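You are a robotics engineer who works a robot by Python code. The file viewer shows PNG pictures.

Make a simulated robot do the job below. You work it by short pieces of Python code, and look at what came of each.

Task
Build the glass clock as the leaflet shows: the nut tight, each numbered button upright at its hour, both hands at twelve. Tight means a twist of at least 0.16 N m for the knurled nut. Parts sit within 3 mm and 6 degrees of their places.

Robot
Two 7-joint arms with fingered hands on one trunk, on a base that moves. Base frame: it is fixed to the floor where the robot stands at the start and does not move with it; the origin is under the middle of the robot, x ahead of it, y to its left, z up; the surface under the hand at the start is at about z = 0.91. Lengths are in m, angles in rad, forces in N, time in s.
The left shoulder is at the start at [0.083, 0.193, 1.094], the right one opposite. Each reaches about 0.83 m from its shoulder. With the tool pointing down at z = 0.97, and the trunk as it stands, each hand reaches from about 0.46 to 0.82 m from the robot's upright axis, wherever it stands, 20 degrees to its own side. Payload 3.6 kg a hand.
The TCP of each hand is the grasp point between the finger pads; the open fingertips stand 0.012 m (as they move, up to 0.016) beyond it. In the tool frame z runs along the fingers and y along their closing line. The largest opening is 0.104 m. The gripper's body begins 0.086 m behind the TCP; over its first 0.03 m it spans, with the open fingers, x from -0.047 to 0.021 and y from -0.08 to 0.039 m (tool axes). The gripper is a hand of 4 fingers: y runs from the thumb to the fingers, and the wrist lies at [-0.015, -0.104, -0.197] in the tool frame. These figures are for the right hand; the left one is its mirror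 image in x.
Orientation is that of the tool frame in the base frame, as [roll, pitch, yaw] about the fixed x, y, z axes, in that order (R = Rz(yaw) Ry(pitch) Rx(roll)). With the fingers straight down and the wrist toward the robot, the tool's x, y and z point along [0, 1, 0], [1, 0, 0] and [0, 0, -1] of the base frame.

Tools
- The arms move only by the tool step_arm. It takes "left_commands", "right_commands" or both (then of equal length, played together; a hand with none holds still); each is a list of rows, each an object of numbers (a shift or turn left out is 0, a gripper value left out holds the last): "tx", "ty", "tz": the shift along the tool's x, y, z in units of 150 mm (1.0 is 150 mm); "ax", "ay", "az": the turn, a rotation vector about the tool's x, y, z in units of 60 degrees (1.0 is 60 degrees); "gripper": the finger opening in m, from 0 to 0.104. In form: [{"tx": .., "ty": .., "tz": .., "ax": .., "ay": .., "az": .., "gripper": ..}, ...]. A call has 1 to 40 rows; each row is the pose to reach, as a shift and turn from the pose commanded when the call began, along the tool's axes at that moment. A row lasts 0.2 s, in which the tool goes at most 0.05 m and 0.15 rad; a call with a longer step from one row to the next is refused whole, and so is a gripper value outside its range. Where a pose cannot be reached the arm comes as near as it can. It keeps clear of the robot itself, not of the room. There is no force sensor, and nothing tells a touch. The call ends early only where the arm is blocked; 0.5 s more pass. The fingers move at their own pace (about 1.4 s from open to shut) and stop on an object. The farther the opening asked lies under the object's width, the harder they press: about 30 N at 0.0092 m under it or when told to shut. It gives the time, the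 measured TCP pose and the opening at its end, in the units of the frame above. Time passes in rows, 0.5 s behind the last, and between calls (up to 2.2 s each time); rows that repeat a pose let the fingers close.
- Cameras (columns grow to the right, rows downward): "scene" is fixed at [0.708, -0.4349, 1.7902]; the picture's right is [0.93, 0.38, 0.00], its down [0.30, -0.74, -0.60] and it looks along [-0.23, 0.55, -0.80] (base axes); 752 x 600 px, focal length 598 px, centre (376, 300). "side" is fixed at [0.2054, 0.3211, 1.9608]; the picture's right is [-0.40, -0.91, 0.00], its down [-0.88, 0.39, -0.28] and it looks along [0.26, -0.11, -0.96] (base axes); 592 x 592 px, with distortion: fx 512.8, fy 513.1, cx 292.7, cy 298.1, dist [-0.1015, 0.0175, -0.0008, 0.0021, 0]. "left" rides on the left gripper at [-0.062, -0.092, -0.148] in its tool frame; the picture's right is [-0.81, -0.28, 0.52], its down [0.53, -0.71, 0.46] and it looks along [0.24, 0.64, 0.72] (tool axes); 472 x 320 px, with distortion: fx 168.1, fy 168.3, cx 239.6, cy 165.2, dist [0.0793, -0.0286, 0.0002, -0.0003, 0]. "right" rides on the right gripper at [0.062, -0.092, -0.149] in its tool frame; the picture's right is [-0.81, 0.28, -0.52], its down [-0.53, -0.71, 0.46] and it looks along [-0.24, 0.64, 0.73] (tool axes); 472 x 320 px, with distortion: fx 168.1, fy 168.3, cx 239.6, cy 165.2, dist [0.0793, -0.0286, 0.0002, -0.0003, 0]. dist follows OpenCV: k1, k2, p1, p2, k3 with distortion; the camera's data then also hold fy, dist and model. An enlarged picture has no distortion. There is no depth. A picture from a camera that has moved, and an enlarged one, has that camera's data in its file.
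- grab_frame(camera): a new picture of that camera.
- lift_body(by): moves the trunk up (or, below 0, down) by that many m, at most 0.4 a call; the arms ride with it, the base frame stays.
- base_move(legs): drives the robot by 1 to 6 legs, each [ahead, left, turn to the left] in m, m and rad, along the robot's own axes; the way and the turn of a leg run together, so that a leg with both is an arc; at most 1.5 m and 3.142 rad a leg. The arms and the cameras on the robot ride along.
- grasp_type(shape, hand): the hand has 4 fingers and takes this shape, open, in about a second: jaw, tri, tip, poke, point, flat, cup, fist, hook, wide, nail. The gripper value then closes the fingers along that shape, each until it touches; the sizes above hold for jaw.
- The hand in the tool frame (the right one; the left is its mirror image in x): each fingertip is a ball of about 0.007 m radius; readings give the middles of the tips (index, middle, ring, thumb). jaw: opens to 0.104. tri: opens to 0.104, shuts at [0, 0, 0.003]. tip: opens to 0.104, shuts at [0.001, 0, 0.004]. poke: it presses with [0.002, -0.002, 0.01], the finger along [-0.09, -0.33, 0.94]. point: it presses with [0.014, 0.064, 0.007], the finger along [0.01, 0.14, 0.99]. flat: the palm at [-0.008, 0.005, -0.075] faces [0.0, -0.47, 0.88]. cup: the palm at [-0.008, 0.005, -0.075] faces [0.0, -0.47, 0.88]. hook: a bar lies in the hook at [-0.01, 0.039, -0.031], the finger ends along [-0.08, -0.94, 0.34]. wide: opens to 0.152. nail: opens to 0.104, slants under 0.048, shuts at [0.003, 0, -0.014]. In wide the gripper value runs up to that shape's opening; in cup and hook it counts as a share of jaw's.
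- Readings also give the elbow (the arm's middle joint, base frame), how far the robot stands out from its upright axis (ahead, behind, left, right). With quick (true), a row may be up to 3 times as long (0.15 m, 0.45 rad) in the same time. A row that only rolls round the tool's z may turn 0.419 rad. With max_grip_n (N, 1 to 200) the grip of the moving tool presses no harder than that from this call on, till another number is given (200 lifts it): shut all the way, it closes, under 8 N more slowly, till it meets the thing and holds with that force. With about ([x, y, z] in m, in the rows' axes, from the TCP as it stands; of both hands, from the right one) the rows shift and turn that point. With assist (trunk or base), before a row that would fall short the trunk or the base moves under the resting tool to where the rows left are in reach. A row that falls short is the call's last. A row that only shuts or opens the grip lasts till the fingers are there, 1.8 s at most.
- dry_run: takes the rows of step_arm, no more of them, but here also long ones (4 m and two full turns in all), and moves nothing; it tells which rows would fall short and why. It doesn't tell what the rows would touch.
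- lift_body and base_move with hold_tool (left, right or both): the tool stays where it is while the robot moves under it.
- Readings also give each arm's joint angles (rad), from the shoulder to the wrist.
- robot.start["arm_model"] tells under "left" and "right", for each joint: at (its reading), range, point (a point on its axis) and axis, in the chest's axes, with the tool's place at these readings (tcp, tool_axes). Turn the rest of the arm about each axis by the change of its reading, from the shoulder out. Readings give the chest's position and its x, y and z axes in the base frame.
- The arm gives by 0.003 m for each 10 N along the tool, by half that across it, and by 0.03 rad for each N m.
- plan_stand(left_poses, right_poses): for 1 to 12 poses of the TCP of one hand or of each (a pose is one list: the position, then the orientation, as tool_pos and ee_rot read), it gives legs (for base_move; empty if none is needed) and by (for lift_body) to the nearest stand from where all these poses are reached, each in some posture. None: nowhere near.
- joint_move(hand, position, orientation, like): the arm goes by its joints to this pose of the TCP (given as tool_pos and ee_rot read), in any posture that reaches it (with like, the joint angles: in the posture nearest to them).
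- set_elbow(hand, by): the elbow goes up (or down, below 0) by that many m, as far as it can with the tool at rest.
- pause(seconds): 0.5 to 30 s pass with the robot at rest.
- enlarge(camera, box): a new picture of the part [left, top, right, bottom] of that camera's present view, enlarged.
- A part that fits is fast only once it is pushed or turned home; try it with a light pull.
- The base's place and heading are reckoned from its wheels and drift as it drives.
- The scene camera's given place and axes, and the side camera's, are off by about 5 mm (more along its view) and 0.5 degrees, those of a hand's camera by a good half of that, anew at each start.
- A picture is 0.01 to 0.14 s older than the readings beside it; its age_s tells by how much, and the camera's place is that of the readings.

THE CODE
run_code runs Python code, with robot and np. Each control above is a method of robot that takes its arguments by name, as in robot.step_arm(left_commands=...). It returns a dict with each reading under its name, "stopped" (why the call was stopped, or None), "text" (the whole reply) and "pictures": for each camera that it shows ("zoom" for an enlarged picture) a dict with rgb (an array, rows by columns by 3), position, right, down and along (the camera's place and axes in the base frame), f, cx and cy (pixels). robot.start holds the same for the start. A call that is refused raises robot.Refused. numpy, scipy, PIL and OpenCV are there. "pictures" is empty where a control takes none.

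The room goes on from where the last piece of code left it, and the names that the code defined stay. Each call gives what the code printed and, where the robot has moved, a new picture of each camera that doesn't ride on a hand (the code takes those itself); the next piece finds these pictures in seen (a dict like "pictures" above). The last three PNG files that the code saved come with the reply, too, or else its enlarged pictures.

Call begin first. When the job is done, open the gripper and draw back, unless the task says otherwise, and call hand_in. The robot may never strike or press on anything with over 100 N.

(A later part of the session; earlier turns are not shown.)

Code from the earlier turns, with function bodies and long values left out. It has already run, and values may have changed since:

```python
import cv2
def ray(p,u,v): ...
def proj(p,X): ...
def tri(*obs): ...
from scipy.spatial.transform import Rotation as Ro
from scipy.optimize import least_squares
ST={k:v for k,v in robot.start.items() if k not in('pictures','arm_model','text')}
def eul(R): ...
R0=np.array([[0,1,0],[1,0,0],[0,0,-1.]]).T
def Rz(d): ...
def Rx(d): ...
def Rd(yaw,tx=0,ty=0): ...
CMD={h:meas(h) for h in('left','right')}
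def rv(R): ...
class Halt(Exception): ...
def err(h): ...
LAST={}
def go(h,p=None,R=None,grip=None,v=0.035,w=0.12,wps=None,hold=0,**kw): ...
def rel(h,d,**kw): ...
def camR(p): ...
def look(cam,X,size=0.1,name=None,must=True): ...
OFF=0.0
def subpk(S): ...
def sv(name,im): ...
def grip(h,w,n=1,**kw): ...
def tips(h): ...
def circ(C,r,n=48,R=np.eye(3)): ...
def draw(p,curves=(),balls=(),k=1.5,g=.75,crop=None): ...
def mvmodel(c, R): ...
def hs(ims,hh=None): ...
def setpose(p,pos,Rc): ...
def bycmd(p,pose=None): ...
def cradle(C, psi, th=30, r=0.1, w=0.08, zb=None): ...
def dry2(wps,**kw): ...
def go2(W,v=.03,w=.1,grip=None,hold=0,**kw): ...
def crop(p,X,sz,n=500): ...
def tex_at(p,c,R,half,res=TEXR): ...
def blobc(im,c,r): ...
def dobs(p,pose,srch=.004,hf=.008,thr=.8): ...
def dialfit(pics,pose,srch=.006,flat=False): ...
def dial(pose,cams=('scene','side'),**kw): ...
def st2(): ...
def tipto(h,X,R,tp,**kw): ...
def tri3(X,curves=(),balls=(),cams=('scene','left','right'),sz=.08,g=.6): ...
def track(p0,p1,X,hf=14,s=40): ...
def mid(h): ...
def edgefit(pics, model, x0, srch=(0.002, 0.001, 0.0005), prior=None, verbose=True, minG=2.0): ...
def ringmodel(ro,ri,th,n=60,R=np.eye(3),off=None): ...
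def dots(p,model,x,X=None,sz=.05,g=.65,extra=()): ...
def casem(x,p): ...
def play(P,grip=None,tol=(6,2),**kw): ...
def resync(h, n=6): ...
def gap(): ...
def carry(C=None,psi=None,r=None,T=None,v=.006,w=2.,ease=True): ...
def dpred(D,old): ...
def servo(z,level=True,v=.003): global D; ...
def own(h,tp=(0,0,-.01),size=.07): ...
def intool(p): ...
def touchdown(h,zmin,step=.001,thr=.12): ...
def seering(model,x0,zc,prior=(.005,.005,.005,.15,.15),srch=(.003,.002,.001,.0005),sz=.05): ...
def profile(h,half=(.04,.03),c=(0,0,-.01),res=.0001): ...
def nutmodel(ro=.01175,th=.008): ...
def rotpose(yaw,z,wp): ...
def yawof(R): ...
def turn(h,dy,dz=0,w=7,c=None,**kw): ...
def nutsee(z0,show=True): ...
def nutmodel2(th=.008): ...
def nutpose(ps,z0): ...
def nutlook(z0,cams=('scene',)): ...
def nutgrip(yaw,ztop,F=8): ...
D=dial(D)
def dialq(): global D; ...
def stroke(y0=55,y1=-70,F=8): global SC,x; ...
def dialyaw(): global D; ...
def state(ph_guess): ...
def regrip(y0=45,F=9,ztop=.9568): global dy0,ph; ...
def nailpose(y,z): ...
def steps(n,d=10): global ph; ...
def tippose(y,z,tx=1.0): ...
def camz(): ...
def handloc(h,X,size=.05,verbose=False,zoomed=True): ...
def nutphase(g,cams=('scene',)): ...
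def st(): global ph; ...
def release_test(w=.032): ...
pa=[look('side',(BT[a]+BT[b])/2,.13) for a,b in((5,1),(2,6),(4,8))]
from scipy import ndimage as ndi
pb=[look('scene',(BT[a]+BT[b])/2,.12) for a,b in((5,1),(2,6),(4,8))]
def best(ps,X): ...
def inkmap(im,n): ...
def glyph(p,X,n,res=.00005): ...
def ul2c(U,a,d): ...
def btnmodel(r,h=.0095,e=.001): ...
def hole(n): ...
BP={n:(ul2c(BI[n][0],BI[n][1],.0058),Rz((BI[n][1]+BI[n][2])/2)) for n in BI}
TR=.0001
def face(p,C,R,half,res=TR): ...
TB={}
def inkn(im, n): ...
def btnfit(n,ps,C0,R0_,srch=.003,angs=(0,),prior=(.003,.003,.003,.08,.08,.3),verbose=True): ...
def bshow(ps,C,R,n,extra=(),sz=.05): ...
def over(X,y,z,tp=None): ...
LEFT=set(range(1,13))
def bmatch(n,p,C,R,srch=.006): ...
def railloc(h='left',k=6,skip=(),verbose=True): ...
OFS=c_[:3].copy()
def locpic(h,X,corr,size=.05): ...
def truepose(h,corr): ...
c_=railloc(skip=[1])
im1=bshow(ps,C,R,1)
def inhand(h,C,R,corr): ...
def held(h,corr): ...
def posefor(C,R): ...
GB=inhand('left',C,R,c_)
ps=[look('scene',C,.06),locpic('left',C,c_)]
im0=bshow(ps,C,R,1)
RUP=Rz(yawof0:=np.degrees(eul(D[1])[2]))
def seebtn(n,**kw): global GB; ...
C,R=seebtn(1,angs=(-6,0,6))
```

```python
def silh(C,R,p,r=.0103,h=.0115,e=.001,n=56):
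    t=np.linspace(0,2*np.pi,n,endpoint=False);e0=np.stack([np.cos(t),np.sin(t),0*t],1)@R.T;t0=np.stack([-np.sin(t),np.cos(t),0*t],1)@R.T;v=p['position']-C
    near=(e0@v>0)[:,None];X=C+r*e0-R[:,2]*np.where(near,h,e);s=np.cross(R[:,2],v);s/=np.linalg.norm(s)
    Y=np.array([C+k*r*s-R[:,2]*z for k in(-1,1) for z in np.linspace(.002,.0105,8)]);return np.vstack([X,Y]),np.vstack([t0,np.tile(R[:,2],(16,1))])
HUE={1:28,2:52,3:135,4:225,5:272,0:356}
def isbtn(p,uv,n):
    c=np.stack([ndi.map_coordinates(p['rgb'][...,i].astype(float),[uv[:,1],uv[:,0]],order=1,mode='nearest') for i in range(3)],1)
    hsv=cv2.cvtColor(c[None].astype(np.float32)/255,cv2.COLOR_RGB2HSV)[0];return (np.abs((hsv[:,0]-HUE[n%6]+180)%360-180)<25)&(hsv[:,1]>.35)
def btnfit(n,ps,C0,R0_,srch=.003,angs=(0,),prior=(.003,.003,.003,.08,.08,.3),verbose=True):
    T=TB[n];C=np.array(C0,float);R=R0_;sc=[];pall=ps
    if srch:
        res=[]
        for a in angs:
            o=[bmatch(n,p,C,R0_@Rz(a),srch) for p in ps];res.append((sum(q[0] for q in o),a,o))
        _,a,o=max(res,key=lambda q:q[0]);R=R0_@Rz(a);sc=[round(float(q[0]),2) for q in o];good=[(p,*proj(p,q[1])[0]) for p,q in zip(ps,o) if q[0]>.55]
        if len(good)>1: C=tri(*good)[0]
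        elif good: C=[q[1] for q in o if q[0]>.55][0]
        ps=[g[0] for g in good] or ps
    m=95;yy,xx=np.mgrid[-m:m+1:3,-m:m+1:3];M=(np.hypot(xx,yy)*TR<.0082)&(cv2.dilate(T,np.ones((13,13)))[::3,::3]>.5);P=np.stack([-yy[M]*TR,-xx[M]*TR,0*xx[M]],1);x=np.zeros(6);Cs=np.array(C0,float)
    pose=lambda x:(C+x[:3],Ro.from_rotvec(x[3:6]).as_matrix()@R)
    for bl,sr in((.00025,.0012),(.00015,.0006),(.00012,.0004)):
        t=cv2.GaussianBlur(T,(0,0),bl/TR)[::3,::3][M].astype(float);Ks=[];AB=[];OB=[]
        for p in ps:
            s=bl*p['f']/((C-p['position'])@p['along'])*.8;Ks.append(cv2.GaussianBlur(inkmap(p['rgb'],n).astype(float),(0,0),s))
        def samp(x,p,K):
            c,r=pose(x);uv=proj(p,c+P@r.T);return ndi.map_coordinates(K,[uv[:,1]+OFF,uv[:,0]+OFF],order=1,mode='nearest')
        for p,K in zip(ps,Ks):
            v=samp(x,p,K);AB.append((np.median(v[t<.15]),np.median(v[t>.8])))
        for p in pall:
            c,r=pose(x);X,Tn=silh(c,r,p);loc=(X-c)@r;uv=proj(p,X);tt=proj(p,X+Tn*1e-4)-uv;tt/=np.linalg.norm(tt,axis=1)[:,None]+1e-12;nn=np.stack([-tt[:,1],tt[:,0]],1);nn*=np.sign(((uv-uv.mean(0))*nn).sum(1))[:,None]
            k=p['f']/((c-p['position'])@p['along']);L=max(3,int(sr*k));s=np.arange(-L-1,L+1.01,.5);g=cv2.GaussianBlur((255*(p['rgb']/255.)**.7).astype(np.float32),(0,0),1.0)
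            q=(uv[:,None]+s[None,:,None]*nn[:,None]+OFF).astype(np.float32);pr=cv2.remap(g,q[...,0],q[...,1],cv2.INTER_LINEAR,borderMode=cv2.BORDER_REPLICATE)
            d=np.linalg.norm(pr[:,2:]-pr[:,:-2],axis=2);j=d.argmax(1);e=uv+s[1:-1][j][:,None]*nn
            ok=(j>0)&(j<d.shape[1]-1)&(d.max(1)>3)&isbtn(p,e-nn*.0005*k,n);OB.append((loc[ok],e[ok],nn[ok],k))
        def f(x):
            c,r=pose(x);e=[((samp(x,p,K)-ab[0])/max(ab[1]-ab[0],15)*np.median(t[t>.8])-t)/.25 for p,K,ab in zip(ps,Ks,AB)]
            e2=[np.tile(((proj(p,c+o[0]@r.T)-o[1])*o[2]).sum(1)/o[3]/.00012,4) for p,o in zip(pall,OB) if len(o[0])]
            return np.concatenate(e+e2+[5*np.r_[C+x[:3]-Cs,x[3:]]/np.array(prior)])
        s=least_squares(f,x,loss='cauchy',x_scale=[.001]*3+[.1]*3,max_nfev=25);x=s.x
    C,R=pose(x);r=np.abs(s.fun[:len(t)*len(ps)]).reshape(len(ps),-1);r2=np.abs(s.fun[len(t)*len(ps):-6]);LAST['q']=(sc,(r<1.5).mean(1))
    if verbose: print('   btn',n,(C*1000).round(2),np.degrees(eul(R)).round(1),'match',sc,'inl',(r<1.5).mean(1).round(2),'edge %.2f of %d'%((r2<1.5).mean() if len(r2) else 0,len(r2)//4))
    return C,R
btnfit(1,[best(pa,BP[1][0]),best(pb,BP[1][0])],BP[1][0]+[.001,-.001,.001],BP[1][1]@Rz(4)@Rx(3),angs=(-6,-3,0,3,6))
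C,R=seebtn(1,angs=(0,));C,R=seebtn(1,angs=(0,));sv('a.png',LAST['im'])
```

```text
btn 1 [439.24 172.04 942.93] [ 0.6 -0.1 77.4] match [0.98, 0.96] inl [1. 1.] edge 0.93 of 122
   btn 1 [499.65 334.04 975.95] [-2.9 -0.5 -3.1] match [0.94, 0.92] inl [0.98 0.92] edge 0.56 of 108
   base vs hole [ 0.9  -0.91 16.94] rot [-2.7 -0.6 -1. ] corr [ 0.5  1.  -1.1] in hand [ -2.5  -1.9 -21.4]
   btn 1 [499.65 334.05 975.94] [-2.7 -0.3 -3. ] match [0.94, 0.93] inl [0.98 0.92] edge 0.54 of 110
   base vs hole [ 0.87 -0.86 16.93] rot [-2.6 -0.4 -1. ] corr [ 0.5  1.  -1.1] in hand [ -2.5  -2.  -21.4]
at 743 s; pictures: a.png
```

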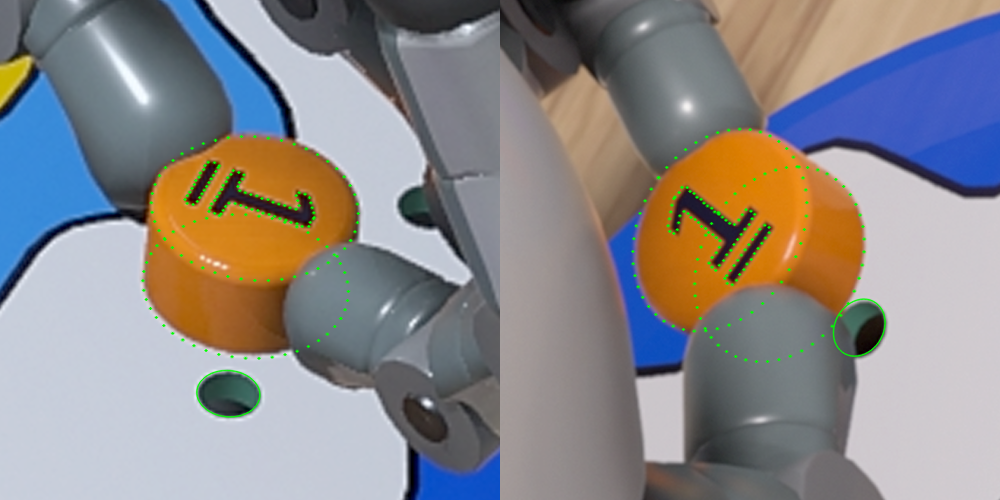

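```python
SH=np.array([.0103,.0118,.0015,.0006])
def silh(C,R,p,n=56,sh=None):
    r,h,rt,rb=SH if sh is None else sh
    t=np.linspace(0,2*np.pi,n,endpoint=False);e0=np.stack([np.cos(t),np.sin(t),0*t],1)@R.T;t0=np.stack([-np.sin(t),np.cos(t),0*t],1)@R.T;z=R[:,2]
    v=p['position']-C;near=(e0@v>0)[:,None];ro=np.where(near,rb,rt);c=C+(r-ro)*e0-z*np.where(near,h-rb,rt);V=p['position']-c
    a=(V*e0).sum(1)[:,None];b=(V@z)[:,None];N=e0*b-z*a;N/=np.linalg.norm(N,axis=1)[:,None];X=c+ro*N
    s=np.cross(z,v);s/=np.linalg.norm(s);Y=np.array([C+k*r*s-z*q for k in(-1,1) for q in np.linspace(.002,.0105,8)]);return np.vstack([X,Y]),np.vstack([t0,np.tile(z,(16,1))])
res=[]
for n in(5,12,9,2,8,7):
    ps=[best(pa,BP[n][0]),look('scene',BP[n][0],.05)]
    x=edgefit(ps,lambda x,p:silh(BP[n][0]+[x[4],x[5],0],np.eye(3),p,sh=x[:4]),np.r_[SH,0,0],srch=(.0006,.0004),prior=np.array([.001,.002,.002,.002,.0002,.0002]));res.append(x)
SH=np.median(res,0)[:4];print(SH)
def bshow(ps,C,R,n,extra=(),sz=.05):
    cs,_=cv2.findContours((TB[n]>.5).astype(np.uint8),cv2.RETR_LIST,cv2.CHAIN_APPROX_NONE);out=[]
    for p in ps:
        q=crop(p,C-[0,0,.007],sz);im=draw(q,extra,k=1,g=.75)
        Ps=[np.stack([-(c[::8,0,1]-95)*TR,-(c[::8,0,0]-95)*TR,0*c[::8,0,0]],1) for c in cs]
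        for u,v in proj(q,np.vstack([C+np.vstack(Ps)@R.T,silh(C,R,p)[0]])): cv2.circle(im,(int(u*16),int(v*16)),14,(0,255,0),-1,cv2.LINE_AA,4)
        out.append(im)
    return hs(out)
im0=bshow(ps,*BP[7],7)
C,R=seebtn(1,angs=(0,));C,R=seebtn(1,angs=(0,));sv('a.png',np.vstack([im0,LAST['im']]))
```

```text
fit [10.37 10.9   1.63 -0.56  0.04 -0.  ] inliers 0.91 of 144
   fit [10.34 10.66  1.52 -0.87  0.04 -0.01] inliers 0.89 of 143
   fit [10.32 11.08  1.53 -0.41  0.02 -0.04] inliers 0.89 of 139
   fit [10.31 11.14  1.42 -0.42 -0.03  0.05] inliers 0.80 of 140
   fit [10.3  12.11  1.37  0.6   0.03  0.04] inliers 0.82 of 140
   fit [10.34 11.84  1.61  0.43  0.01  0.04] inliers 0.82 of 141
[ 0.0103  0.0111  0.0015 -0.0004]
   btn 1 [499.64 334.03 975.97] [-2.6 -0.6 -3.1] match [0.94, 0.93] inl [0.98 0.92] edge 0.63 of 105
   base vs hole [ 0.92 -0.87 16.96] rot [-2.5 -0.7 -1.1] corr [ 0.5  1.  -1. ] in hand [ -2.5  -1.9 -21.5]
   btn 1 [499.64 334.04 975.96] [-2.7 -0.7 -3.2] match [0.94, 0.93] inl [0.98 0.91] edge 0.66 of 105
   base vs hole [ 0.93 -0.87 16.96] rot [-2.6 -0.7 -1.1] corr [ 0.5  1.  -1.1] in hand [ -2.5  -2.  -21.5]
at 743 s; pictures: a.png
```

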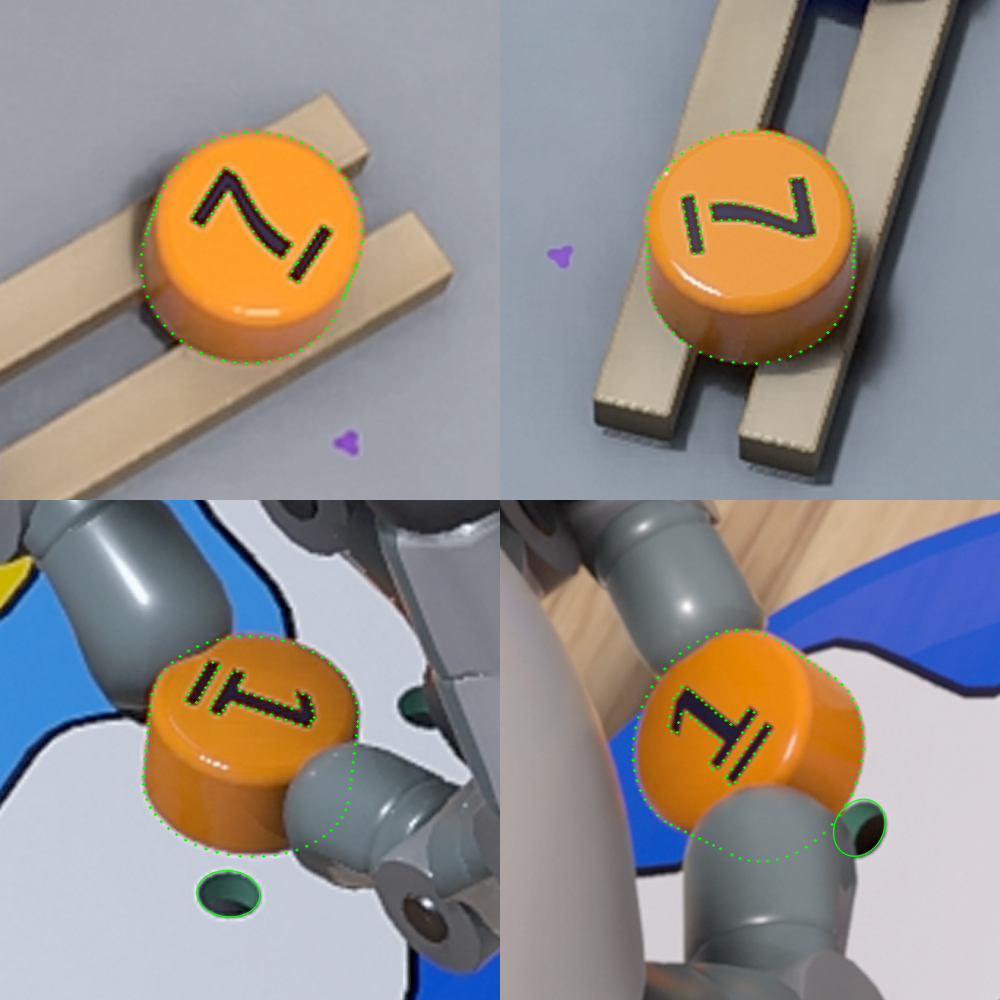

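```python
SH=np.array([.01033,.012,.0015,.0008]);HB=.012
C,R=seebtn(1,angs=(0,));
print(np.degrees(eul(CMD['left'][1]@R0.T)))
OFS=LAST['corr'][:3].copy()
def upright(): return D[1]
def aim(n,gap,k=1.,**kw):
    # bring the held button level, upright, its underside `gap` over the dial
    c=LAST['corr'];Rr=Ro.from_rotvec(c[3:]).as_matrix();Rh=upright()@GB[1].T
    return go('left',hole(n)+D[1][:,2]*(HB+gap)-Rh@GB[0]-c[:3],Rr.T@Rh,**kw)
aim(1,.008,v=.004);C,R=seebtn(1);sv('a.png',LAST['im'])
```

```text
btn 1 [499.64 334.04 975.96] [-2.5 -0.5 -3.1] match [0.94, 0.93] inl [0.98 0.92] edge 0.60 of 104
   base vs hole [ 0.89 -0.84 16.95] rot [-2.4 -0.6 -1.1] corr [ 0.5  1.  -1. ] in hand [ -2.5  -2.  -21.4]
[  0.0461  -0.8878 -29.6366]
   btn 1 [498.24 334.78 967.63] [-0.2  1.3 -0.8] match [0.94, 0.93] inl [0.99 0.98] edge 0.79 of 109
   base vs hole [-0.86  0.34  8.61] rot [-0.   1.2  1.3] corr [-0.2  1.6 -0.6] in hand [ -2.7  -1.9 -21.2]
at 744 s; pictures: scene, side, a.png
```

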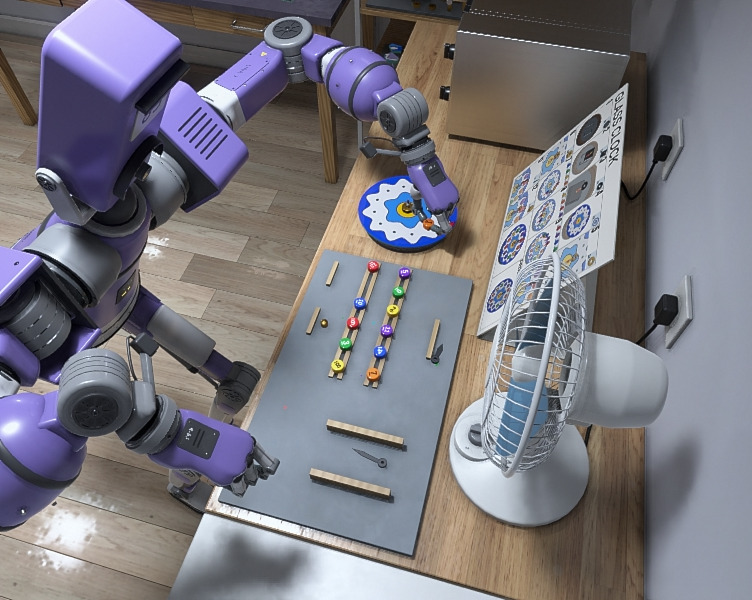

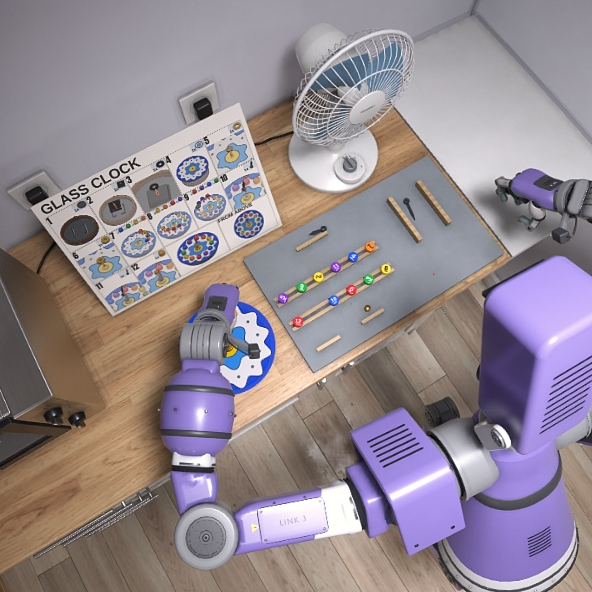

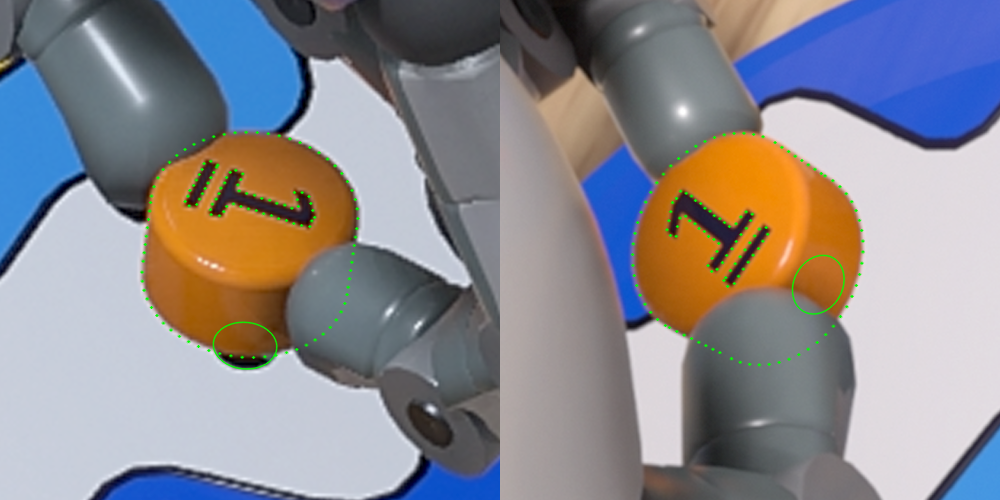

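```python
def nudge(n,C,R,gap,rot=True,kr=.6,v=.002,**kw):
    # relative move that takes the measured button to the hole's axis
    p,Rh=CMD['left'];dR=Ro.from_rotvec(rv(D[1]@R.T)*([kr,kr,1] if rot else 0)).as_matrix();B=C-R[:,2]*(HB+.003);T=hole(n)+D[1][:,2]*(gap-.003)
    return go('left',T+dR@(p-B),dR@Rh,v=v,**kw)
nudge(1,C,R,.0065);C,R=seebtn(1)
nudge(1,C,R,.0055,rot=False);C,R=seebtn(1);im0=LAST['im']
rel('left',[0,0,-.003],v=.001);C,R=seebtn(1);sv('a.png',np.vstack([im0,LAST['im']]))
```

```text
btn 1 [498.63 333.73 965.62] [-0.4 -0.  -2.5] match [0.94, 0.95] inl [0.99 0.95] edge 0.67 of 105
   base vs hole [-0.17 -0.74  6.6 ] rot [-0.3 -0.1 -0.5] corr [-0.5  0.8 -1. ] in hand [ -2.6  -1.9 -21.3]
   btn 1 [499.42 334.13 964.51] [-0.4  0.1 -2.5] match [0.94, 0.94] inl [0.99 0.97] edge 0.72 of 106
   base vs hole [ 0.58 -0.3   5.49] rot [-0.2  0.  -0.4] corr [ 0.2  0.5 -1.5] in hand [ -2.7  -2.  -21.4]
   btn 1 [499.04 334.18 961.73] [-0.7 -0.2 -2.8] match [0.94, 0.94] inl [0.98 0.92] edge 0.66 of 108
   base vs hole [ 0.27 -0.31  2.71] rot [-0.5 -0.3 -0.7] corr [-0.2  0.5 -1.3] in hand [ -2.7  -2.  -21.4]
at 746 s; pictures: scene, side, a.png
```

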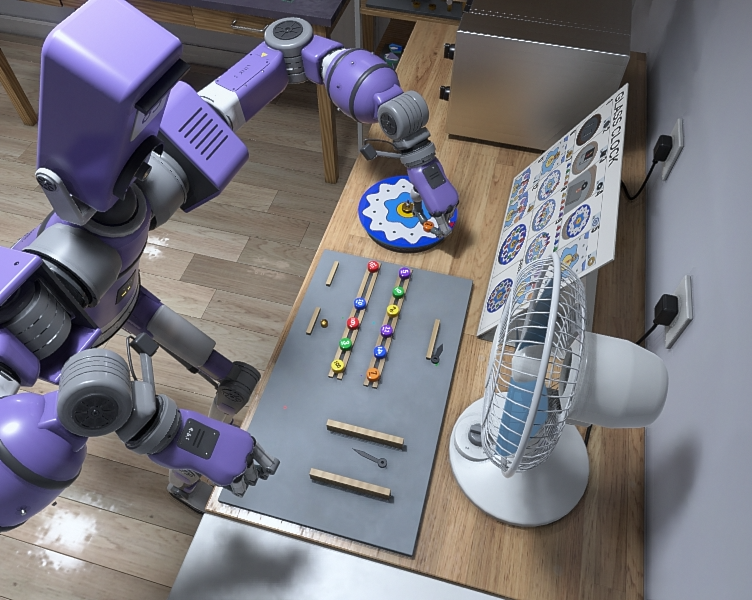

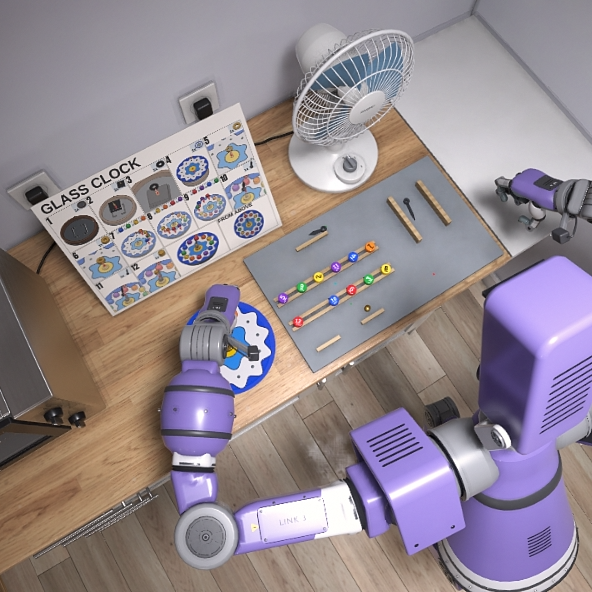

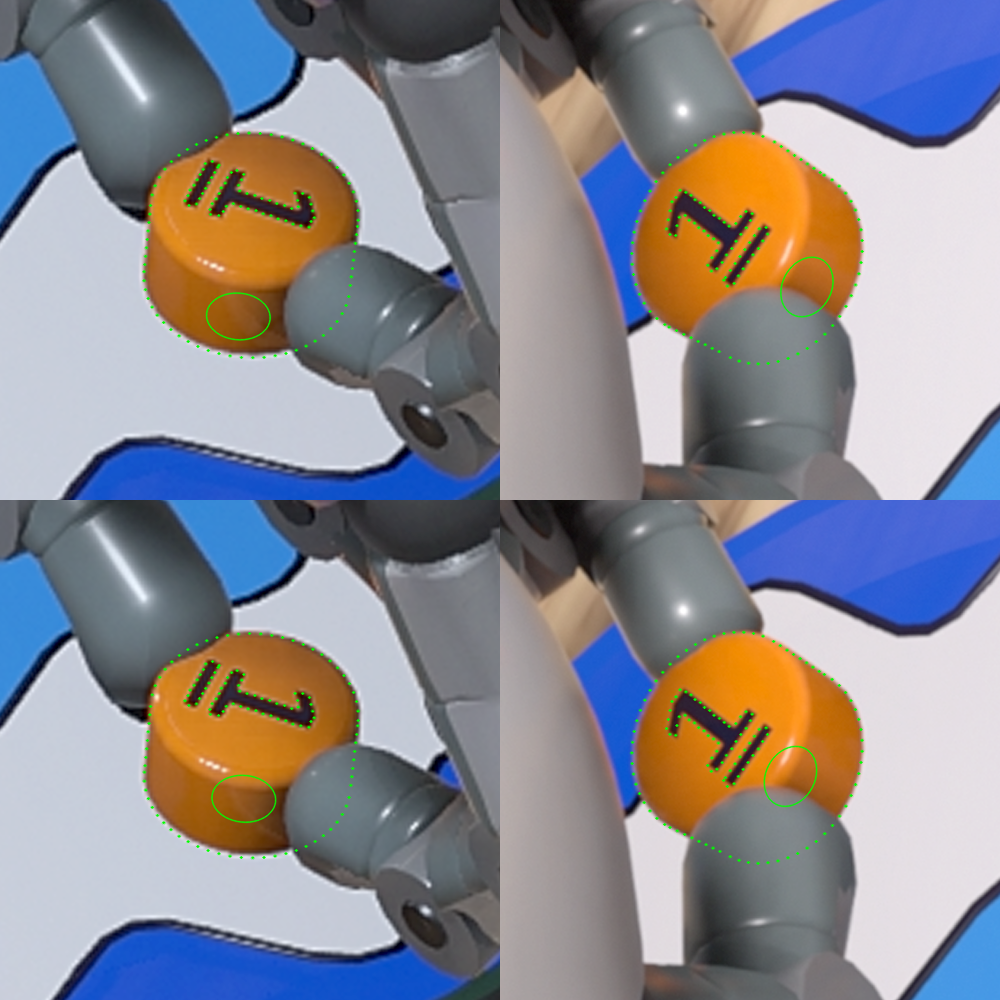

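```python
for i in range(3):
    rel('left',[0,0,-.0013],v=.001);C,R=seebtn(1)
sv('a.png',LAST['im']);print(tips('left')[[0,3]].round(4))
```

```text
btn 1 [499.11 334.14 960.63] [-0.3  0.4 -2.4] match [0.94, 0.94] inl [0.99 0.98] edge 0.71 of 111
   base vs hole [ 0.22 -0.27  1.61] rot [-0.2  0.3 -0.3] corr [-0.2  0.5 -1. ] in hand [ -2.7  -1.9 -21.3]
   btn 1 [499.07 334.05 959.51] [-0.3  0.3 -2.4] match [0.94, 0.95] inl [0.99 0.97] edge 0.72 of 110
   base vs hole [ 0.2  -0.37  0.49] rot [-0.2  0.2 -0.3] corr [-0.2  0.4 -0.8] in hand [ -2.7  -1.9 -21.3]
   btn 1 [499.01 334.19 958.47] [-0.4 -0.1 -2.6] match [0.94, 0.95] inl [0.98 0.95] edge 0.74 of 107
   base vs hole [ 0.22 -0.25 -0.55] rot [-0.3 -0.2 -0.5] corr [-0.2  0.5 -0.6] in hand [ -2.6  -2.  -21.4]
[[-0.0038  0.0145 -0.0134]
 [-0.0026 -0.0159 -0.0149]]
at 748 s; pictures: scene, side, a.png
```

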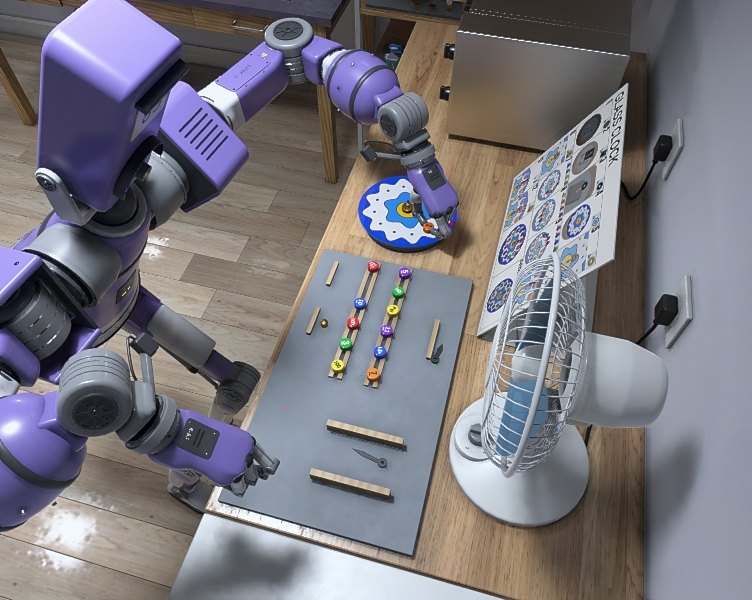

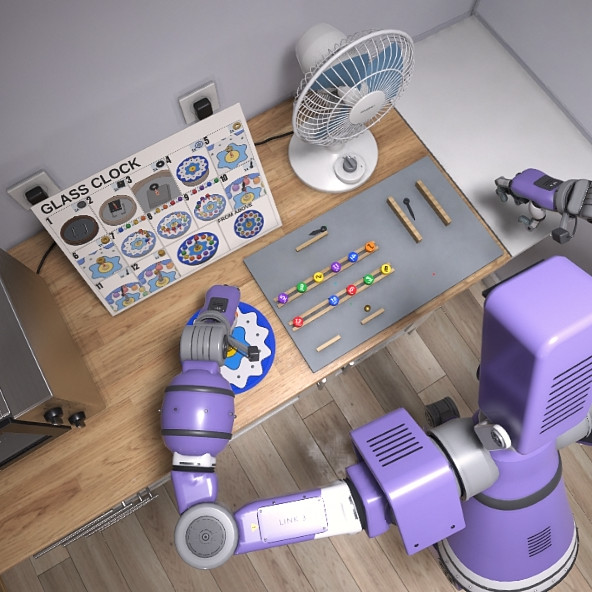

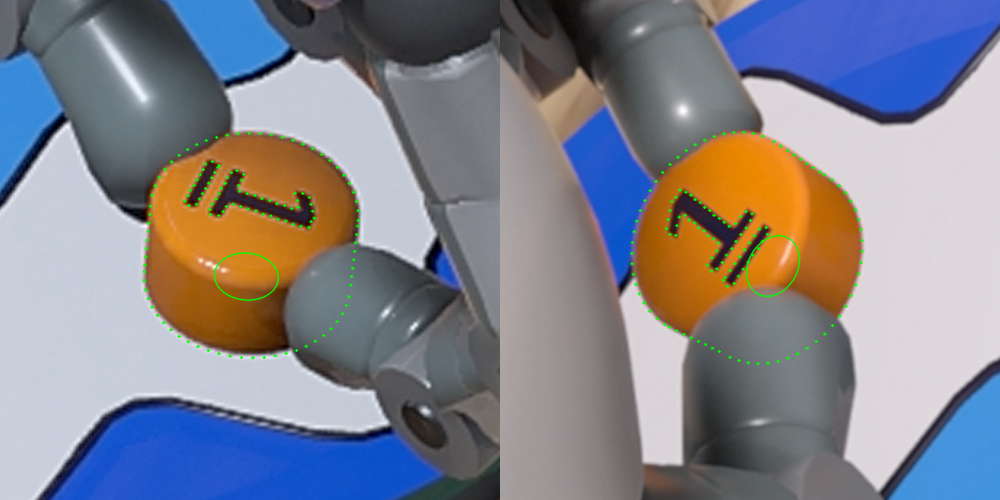

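```python
for i in range(3):
    rel('left',[0,0,-.001],v=.001);C,R=seebtn(1)
sv('a.png',LAST['im']);print(tips('left')[[0,3]].round(4))
```

```text
btn 1 [499.24 334.5  958.19] [-0.4  0.  -4.8] match [0.93, 0.93] inl [0.99 0.98] edge 0.68 of 111
   base vs hole [ 0.41  0.08 -0.83] rot [-0.3 -0.1 -2.8] corr [-0.2  0.4  0.1] in hand [ -2.2  -2.  -21.3]
   btn 1 [498.88 334.48 958.37] [-0.7 -0.1 -4.7] match [0.94, 0.95] inl [0.99 0.98] edge 0.74 of 111
   base vs hole [ 0.06 -0.03 -0.65] rot [-0.6 -0.2 -2.7] corr [-0.4  0.4  1.1] in hand [ -2.3  -2.1 -21.6]
   btn 1 [498.85 334.5  958.32] [-0.8 -0.2 -4.9] match [0.94, 0.95] inl [0.99 0.97] edge 0.72 of 110
   base vs hole [ 0.05 -0.02 -0.7 ] rot [-0.7 -0.3 -2.8] corr [-0.5  0.5  1.6] in hand [ -2.3  -2.  -22. ]
[[-0.0038  0.0145 -0.0134]
 [-0.0016 -0.0155 -0.0148]]
at 749 s; pictures: scene, side, a.png
```

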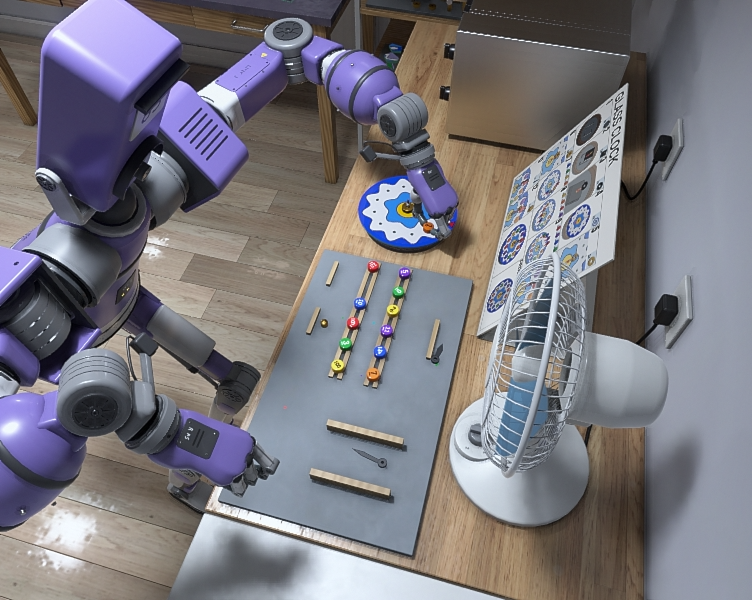

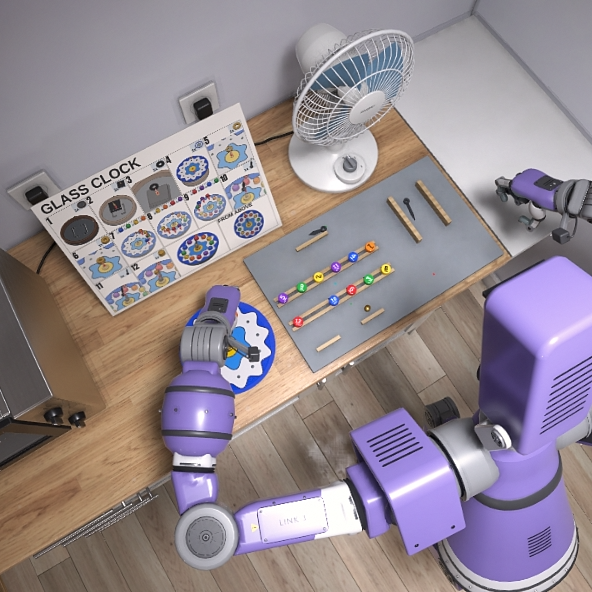

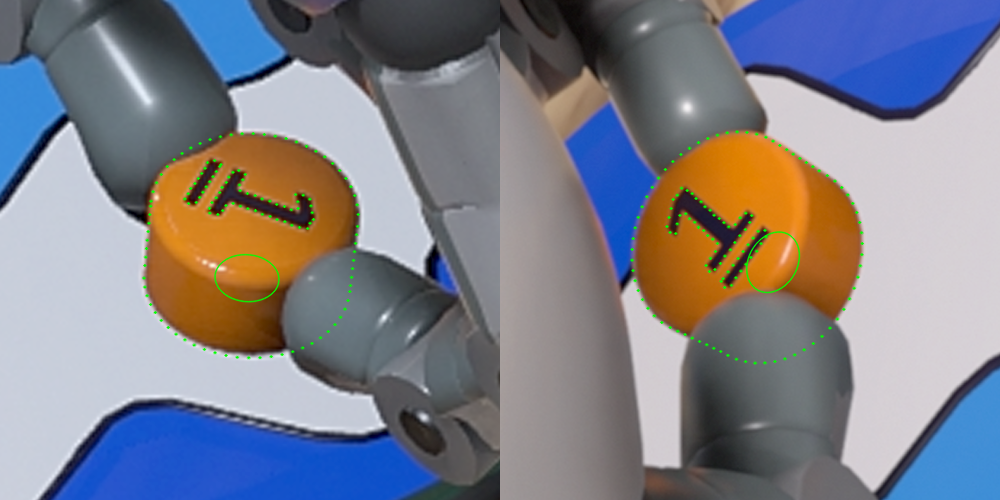

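```python
rel('left',[0,0,.0012],v=.001)
turn('left',2.8,w=1.5,c=hole(1)-LAST['corr'][:3]);C,R=seebtn(1)
sv('a.png',LAST['im']);print(tips('left')[[0,3]].round(4))
```

```text
btn 1 [498.9  334.53 958.34] [-1.  -0.2 -4.7] match [0.92, 0.93] inl [0.98 0.95] edge 0.76 of 112
   base vs hole [ 0.11 -0.03 -0.68] rot [-0.9 -0.3 -2.7] corr [-0.5  0.4  0.6] in hand [ -2.1  -2.  -21.8]
[[-0.0038  0.0145 -0.0134]
 [-0.0016 -0.0155 -0.0148]]
at 750 s; pictures: scene, side, a.png
```

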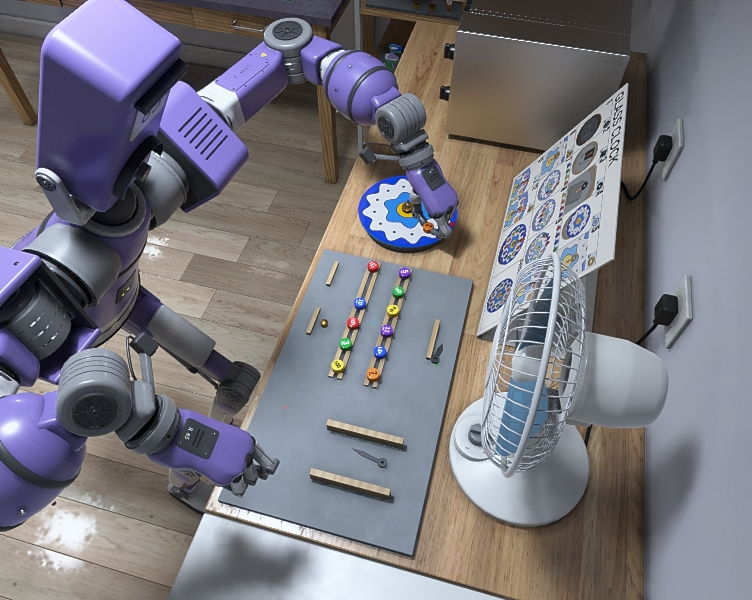

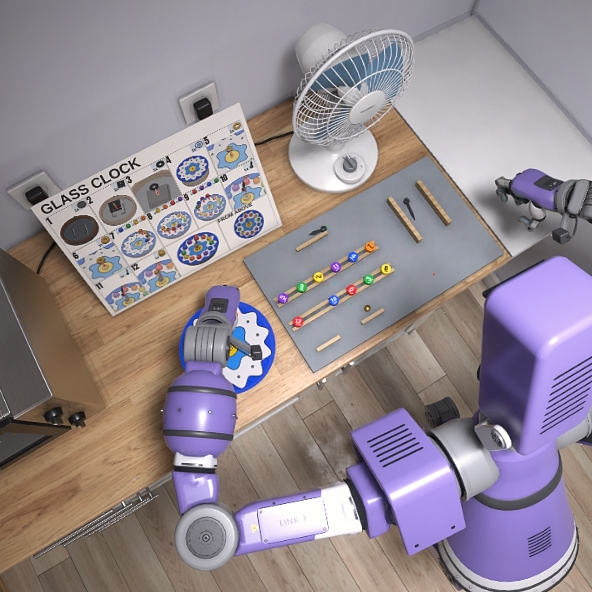

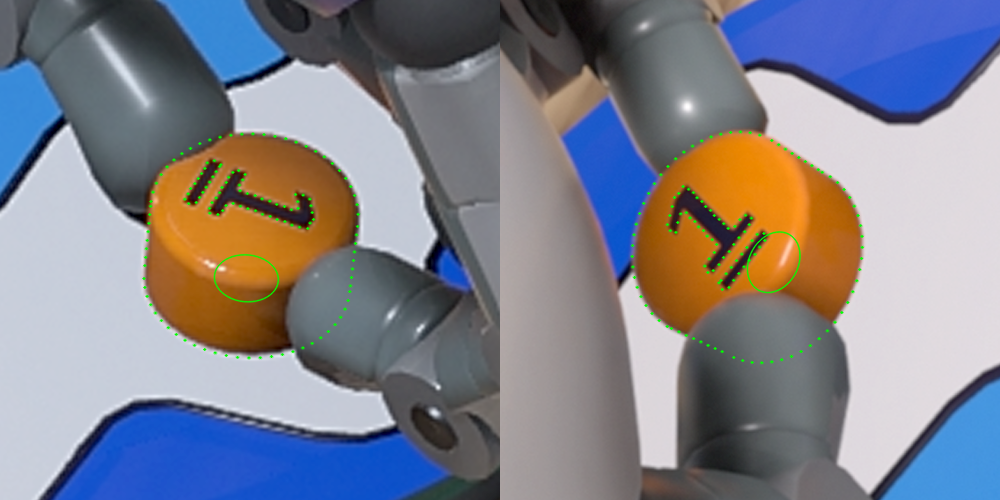

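```python
turn('left',4,w=1.5,c=hole(1)-LAST['corr'][:3]);print(dialyaw());C,R=seebtn(1,angs=(-4,0,4))
sv('a.png',LAST['im']);print(tips('left')[[0,3]].round(4),np.degrees(LAST['corr'][3:]))
```

```text
-1.9658745486403142
   btn 1 [498.98 334.62 958.32] [-1.1 -0.3 -3.4] match [0.92, 0.94] inl [0.97 0.95] edge 0.72 of 114
   base vs hole [ 0.13 -0.03 -0.7 ] rot [-1.  -0.4 -1.4] corr [-0.5  0.4  0.5] in hand [ -1.9  -2.  -21.8]
[[-0.0038  0.0145 -0.0134]
 [-0.0005 -0.0158 -0.0149]] [ 0.1587  0.0196 -0.3524]
at 751 s; pictures: scene, side, a.png
```

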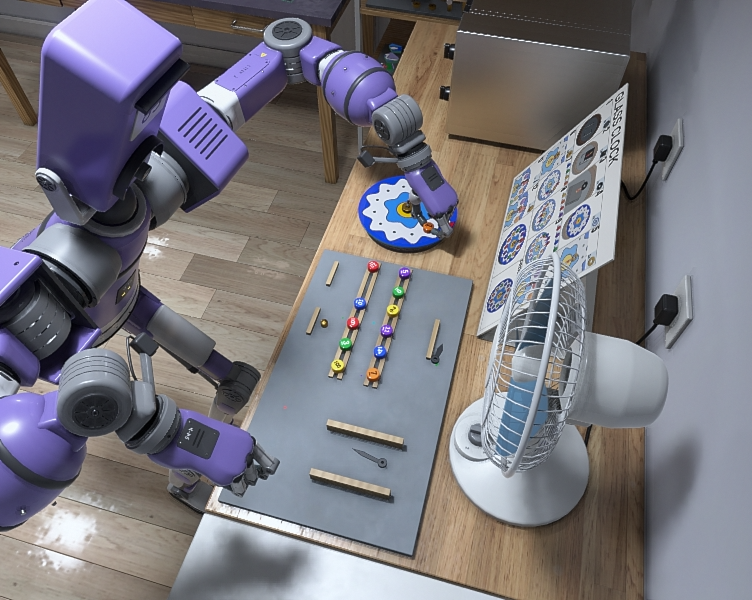

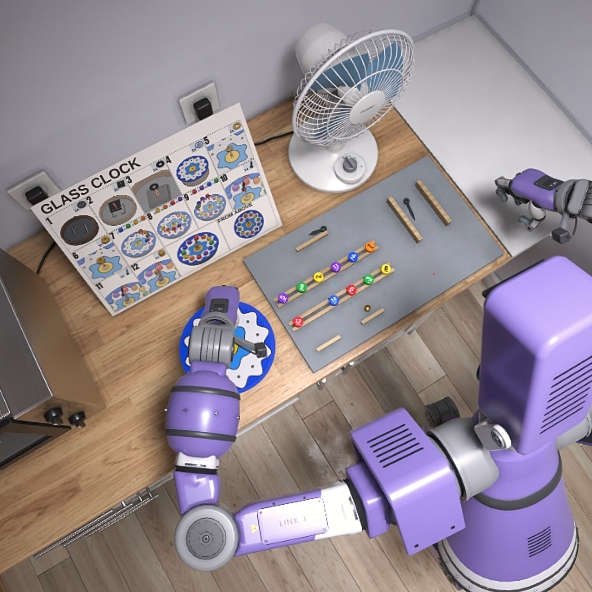

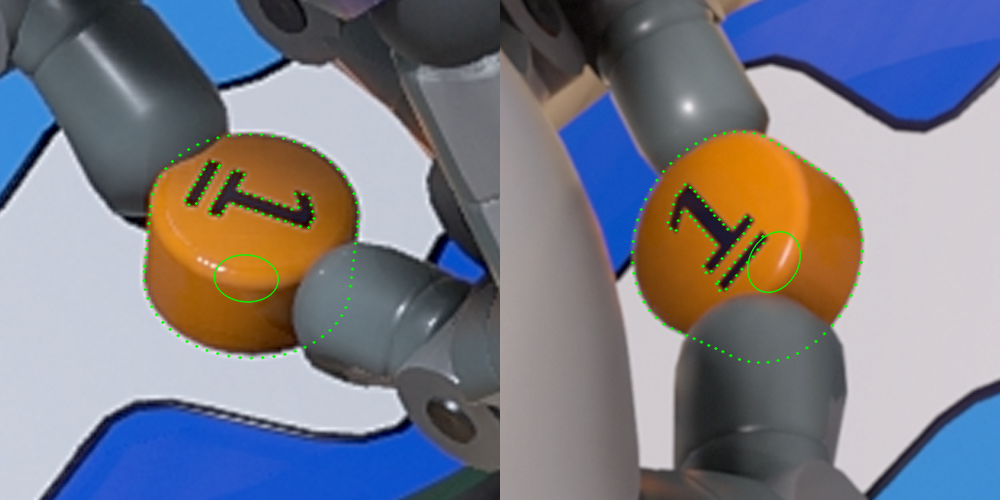

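```python
turn('left',1.6,w=1.6,c=hole(1)-LAST['corr'][:3]);C,R=seebtn(1)
rel('left',[0,0,.003],v=.001);C,R=seebtn(1)
grip('left',.027,n=2);rel('left',[0,0,.03],v=.006)
def chk(n,cams=('scene',)):
    C=hole(n)+D[1][:,2]*.011;ps=[look(c,C,.05) if c!='left' else handloc('left',C,.05) for c in cams]
    C,R=btnfit(n,ps,C,D[1],angs=(-4,0,4),prior=(.003,.003,.003,.08,.08,.3) if len(ps)>1 else (.0003,.0003,.003,.01,.01,.3),verbose=False)
    print('   seated',n,(D[1].T@(C-hole(n))*1000).round(2),np.degrees(eul(D[1].T@R)).round(1),LAST['q'][0]);LAST['im']=bshow(ps,C,R,n);return C,R
dialyaw();chk(1,('scene','left'));sv('a.png',LAST['im'])
```

```text
btn 1 [499.   334.65 958.33] [-1.1 -0.4 -1.8] match [0.93, 0.95] inl [0.97 0.95] edge 0.71 of 112
   base vs hole [ 0.19  0.   -0.69] rot [-1.  -0.5  0.1] corr [-0.3  0.7  0.7] in hand [ -2.4  -2.1 -21.7]
   btn 1 [498.91 334.57 958.35] [-0.8  0.1 -0.5] match [0.92, 0.92] inl [0.98 0.98] edge 0.84 of 105
   base vs hole [-0.   -0.01 -0.67] rot [-0.7 -0.   1.4] corr [-0.3  0.8 -1.3] in hand [ -2.6  -2.  -20.7]
   seated 1 [ 0.06  0.17 10.92] [-0.  -0.5  1.5] [0.95, 0.92]
at 755 s; pictures: scene, side, a.png
```

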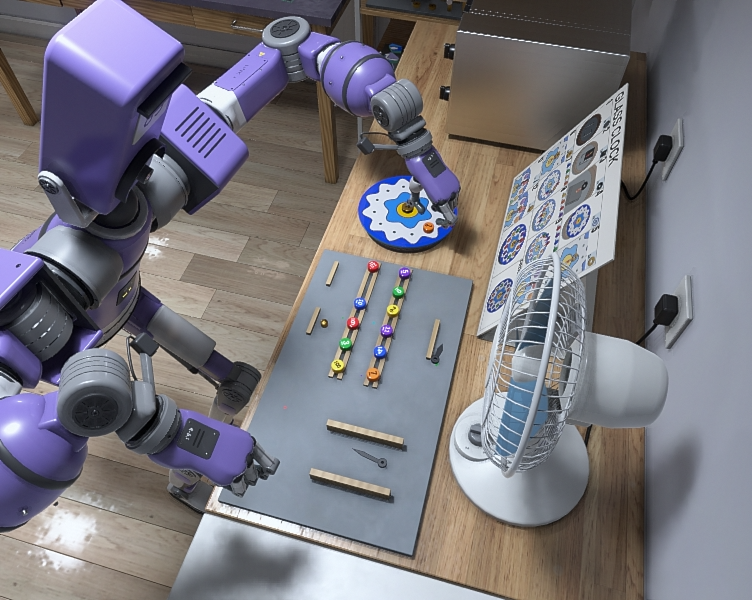

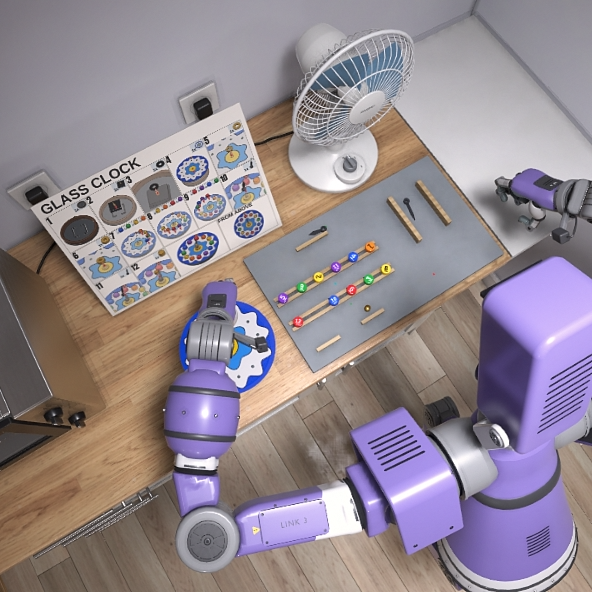

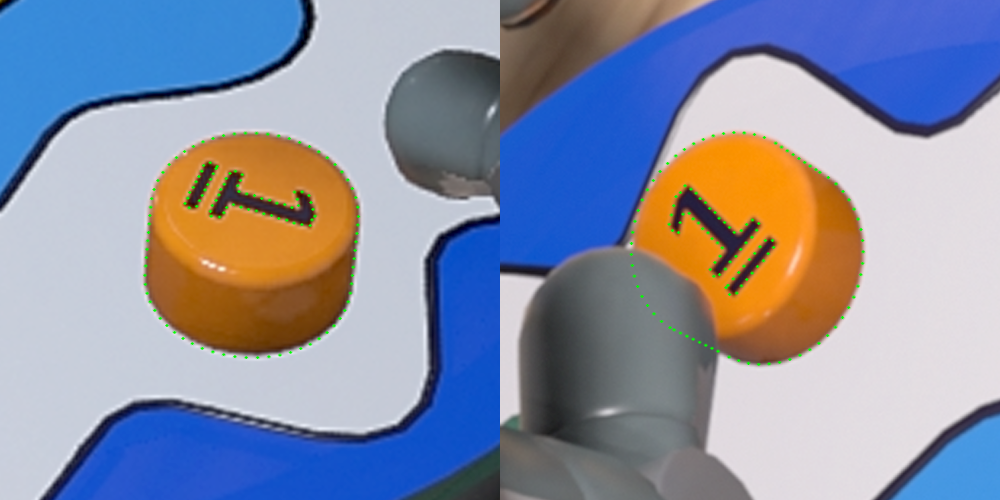

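```python
SH=np.array([.01033,.011,.0015,.0]);HB=.011
def seebtn(n,verbose=False,**kw):
    global GB,OFS
    C,R=held('left',np.r_[OFS,0,0,0]);q=handloc('left',C-[0,0,.005],.05);c=q['corr'];C,R=held('left',c);ps=[look('scene',C,.05),q]
    C,R=btnfit(n,ps,C,R,verbose=verbose,**kw);GB=inhand('left',C,R,c);LAST['ps']=ps;LAST['corr']=c
    d=D[1].T@(C-R[:,2]*HB-hole(n));e=np.degrees(eul(D[1].T@R));LAST['d']=d;LAST['e']=e
    print('   base',(d*1000).round(2),'rot',e.round(1),'corr',(c[:3]*1000).round(1),'in hand',(GB[0]*1000).round(1),LAST['q'][0])
    LAST['im']=bshow(ps,C,R,n,extra=[circ(hole(n),.0032)]);return C,R
def pick(n,y,op=.030):
    global OFS,GB
    OFS=np.array([0,.001,0]);C0=BP[n][0];p,Rh=CMD['left']
    go('left',wps=[(np.r_[p[:2],max(p[2],.99)],Rh),over(C0,y,.995),over(C0,y,.942)],grip=op,v=.025,w=.12)
    c=railloc();OFS=c[:3].copy();go('left',*over(C0,y,.930),v=.006)
    c=railloc();OFS=c[:3].copy();go('left',*over(C0,y,.9215),v=.005)
    grip('left',0,n=3,max_grip_n=8);w=np.ptp(tips('left')[[0,3],1])
    c=railloc(skip=[n]);ps=[look('scene',C0,.05),locpic('left',C0,c)];C,R=btnfit(n,ps,*BP[n],angs=(-6,0,6));LAST['im']=bshow(ps,C,R,n);print('   tips apart %.1f'%(w*1000))
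    if not .028<w<.034: raise Halt('grip width')
    GB=inhand('left',C,R,c);OFS=c[:3].copy()
    rel('left',[0,0,.012],v=.003);rel('left',[0,0,.05],v=.012);LEFT.discard(n)
def carry(n):
    global OFS
    Rh=D[1]@GB[1].T;Rh=Rd(yawof(Rh));tcp=lambda z:hole(n)+[0,0,z]-Rh@GB[0]-OFS
    go('left',wps=[(tcp(.062),Rh)],v=.02,w=.1);go('left',tcp(.024),Rh,v=.008);dialyaw()
    C,R=seebtn(n,angs=(-6,0,6));OFS=LAST['corr'][:3].copy();return C,R
def insert(n,C,R):
    nudge(n,C,R,.008,v=.003);C,R=seebtn(n)
    for i in range(3):
        nudge(n,C,R,.007-.0005*i,rot=(i==0));C,R=seebtn(n)
        if np.linalg.norm(LAST['d'][:2])<.0005: break
    im0=LAST['im'];z0=GB[0][2]
    nudge(n,C,R,.0025,rot=False,v=.001);C,R=seebtn(n)
    if LAST['d'][2]>.0036 or np.abs(LAST['e'][:2]).max()>5 or np.linalg.norm(LAST['d'][:2])>.001: raise Halt('peg caught')
    d=D[1]@np.r_[LAST['d'][:2],0];rel('left',-.7*d+[0,0,-LAST['d'][2]+.0008],v=.001);C,R=seebtn(n)
    rel('left',[0,0,-LAST['d'][2]-.0025],v=.001);C,R=seebtn(n)
    if abs(LAST['d'][2])>.0004: raise Halt('not home')
    LAST['im']=np.vstack([im0,LAST['im']]);return C,R
def finish(n,op=.027):
    im0=LAST['im'][:500];rel('left',[0,0,.0012],v=.0012);e=LAST['e'][2];e0=e
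    if abs(e)>1.6:
        for i in range(5):
            turn('left',-np.sign(e0)*(3.5 if i==0 else 1.8),w=1.8,c=hole(n)-LAST['corr'][:3]);seebtn(n);e=LAST['e'][2]
            if e*np.sign(e0)<1.6: break
    rel('left',[0,0,.003],v=.001);seebtn(n)
    if LAST['d'][2]>.0005: raise Halt('came up with the pull')
    rel('left',[0,0,-.001],v=.001);grip('left',op,n=2);rel('left',[0,0,.032],v=.006);dialyaw();chk(n,('scene','left'));sv('a.png',np.vstack([im0,LAST['im']]))
pick(2,55);im0=LAST['im'];C,R=carry(2);sv('a.png',np.vstack([im0,LAST['im']]))
```

```text
railloc [2, 11, 10, 6, 4, 12] [-0.13  1.13  0.72] [-0.15  0.02 -0.12] reading [-0.8  0.2  1.9]
   railloc [2, 11, 10, 6, 4] [0.23 1.96 0.51] [-0.04  0.11 -0.17] reading [-0.8  1.2  0.6]
   railloc [11, 10, 6, 4, 7] [0.5  1.8  1.84] [-0.05  0.07 -0.15] reading [0.1 0.6 1.1]
   btn 2 [504.54 135.18 943.47] [-1.1  1.1 78.9] match [0.88, 0.93] inl [0.91 0.96] edge 0.54 of 113
   tips apart 31.4
   base [-0.88 -1.11 10.27] rot [-2.6  1.6 -2.7] corr [-0.8  0.6 -0.6] in hand [ -2.   -1.7 -20.3] [0.93, 0.93]
at 770 s; pictures: scene, side, a.png
```

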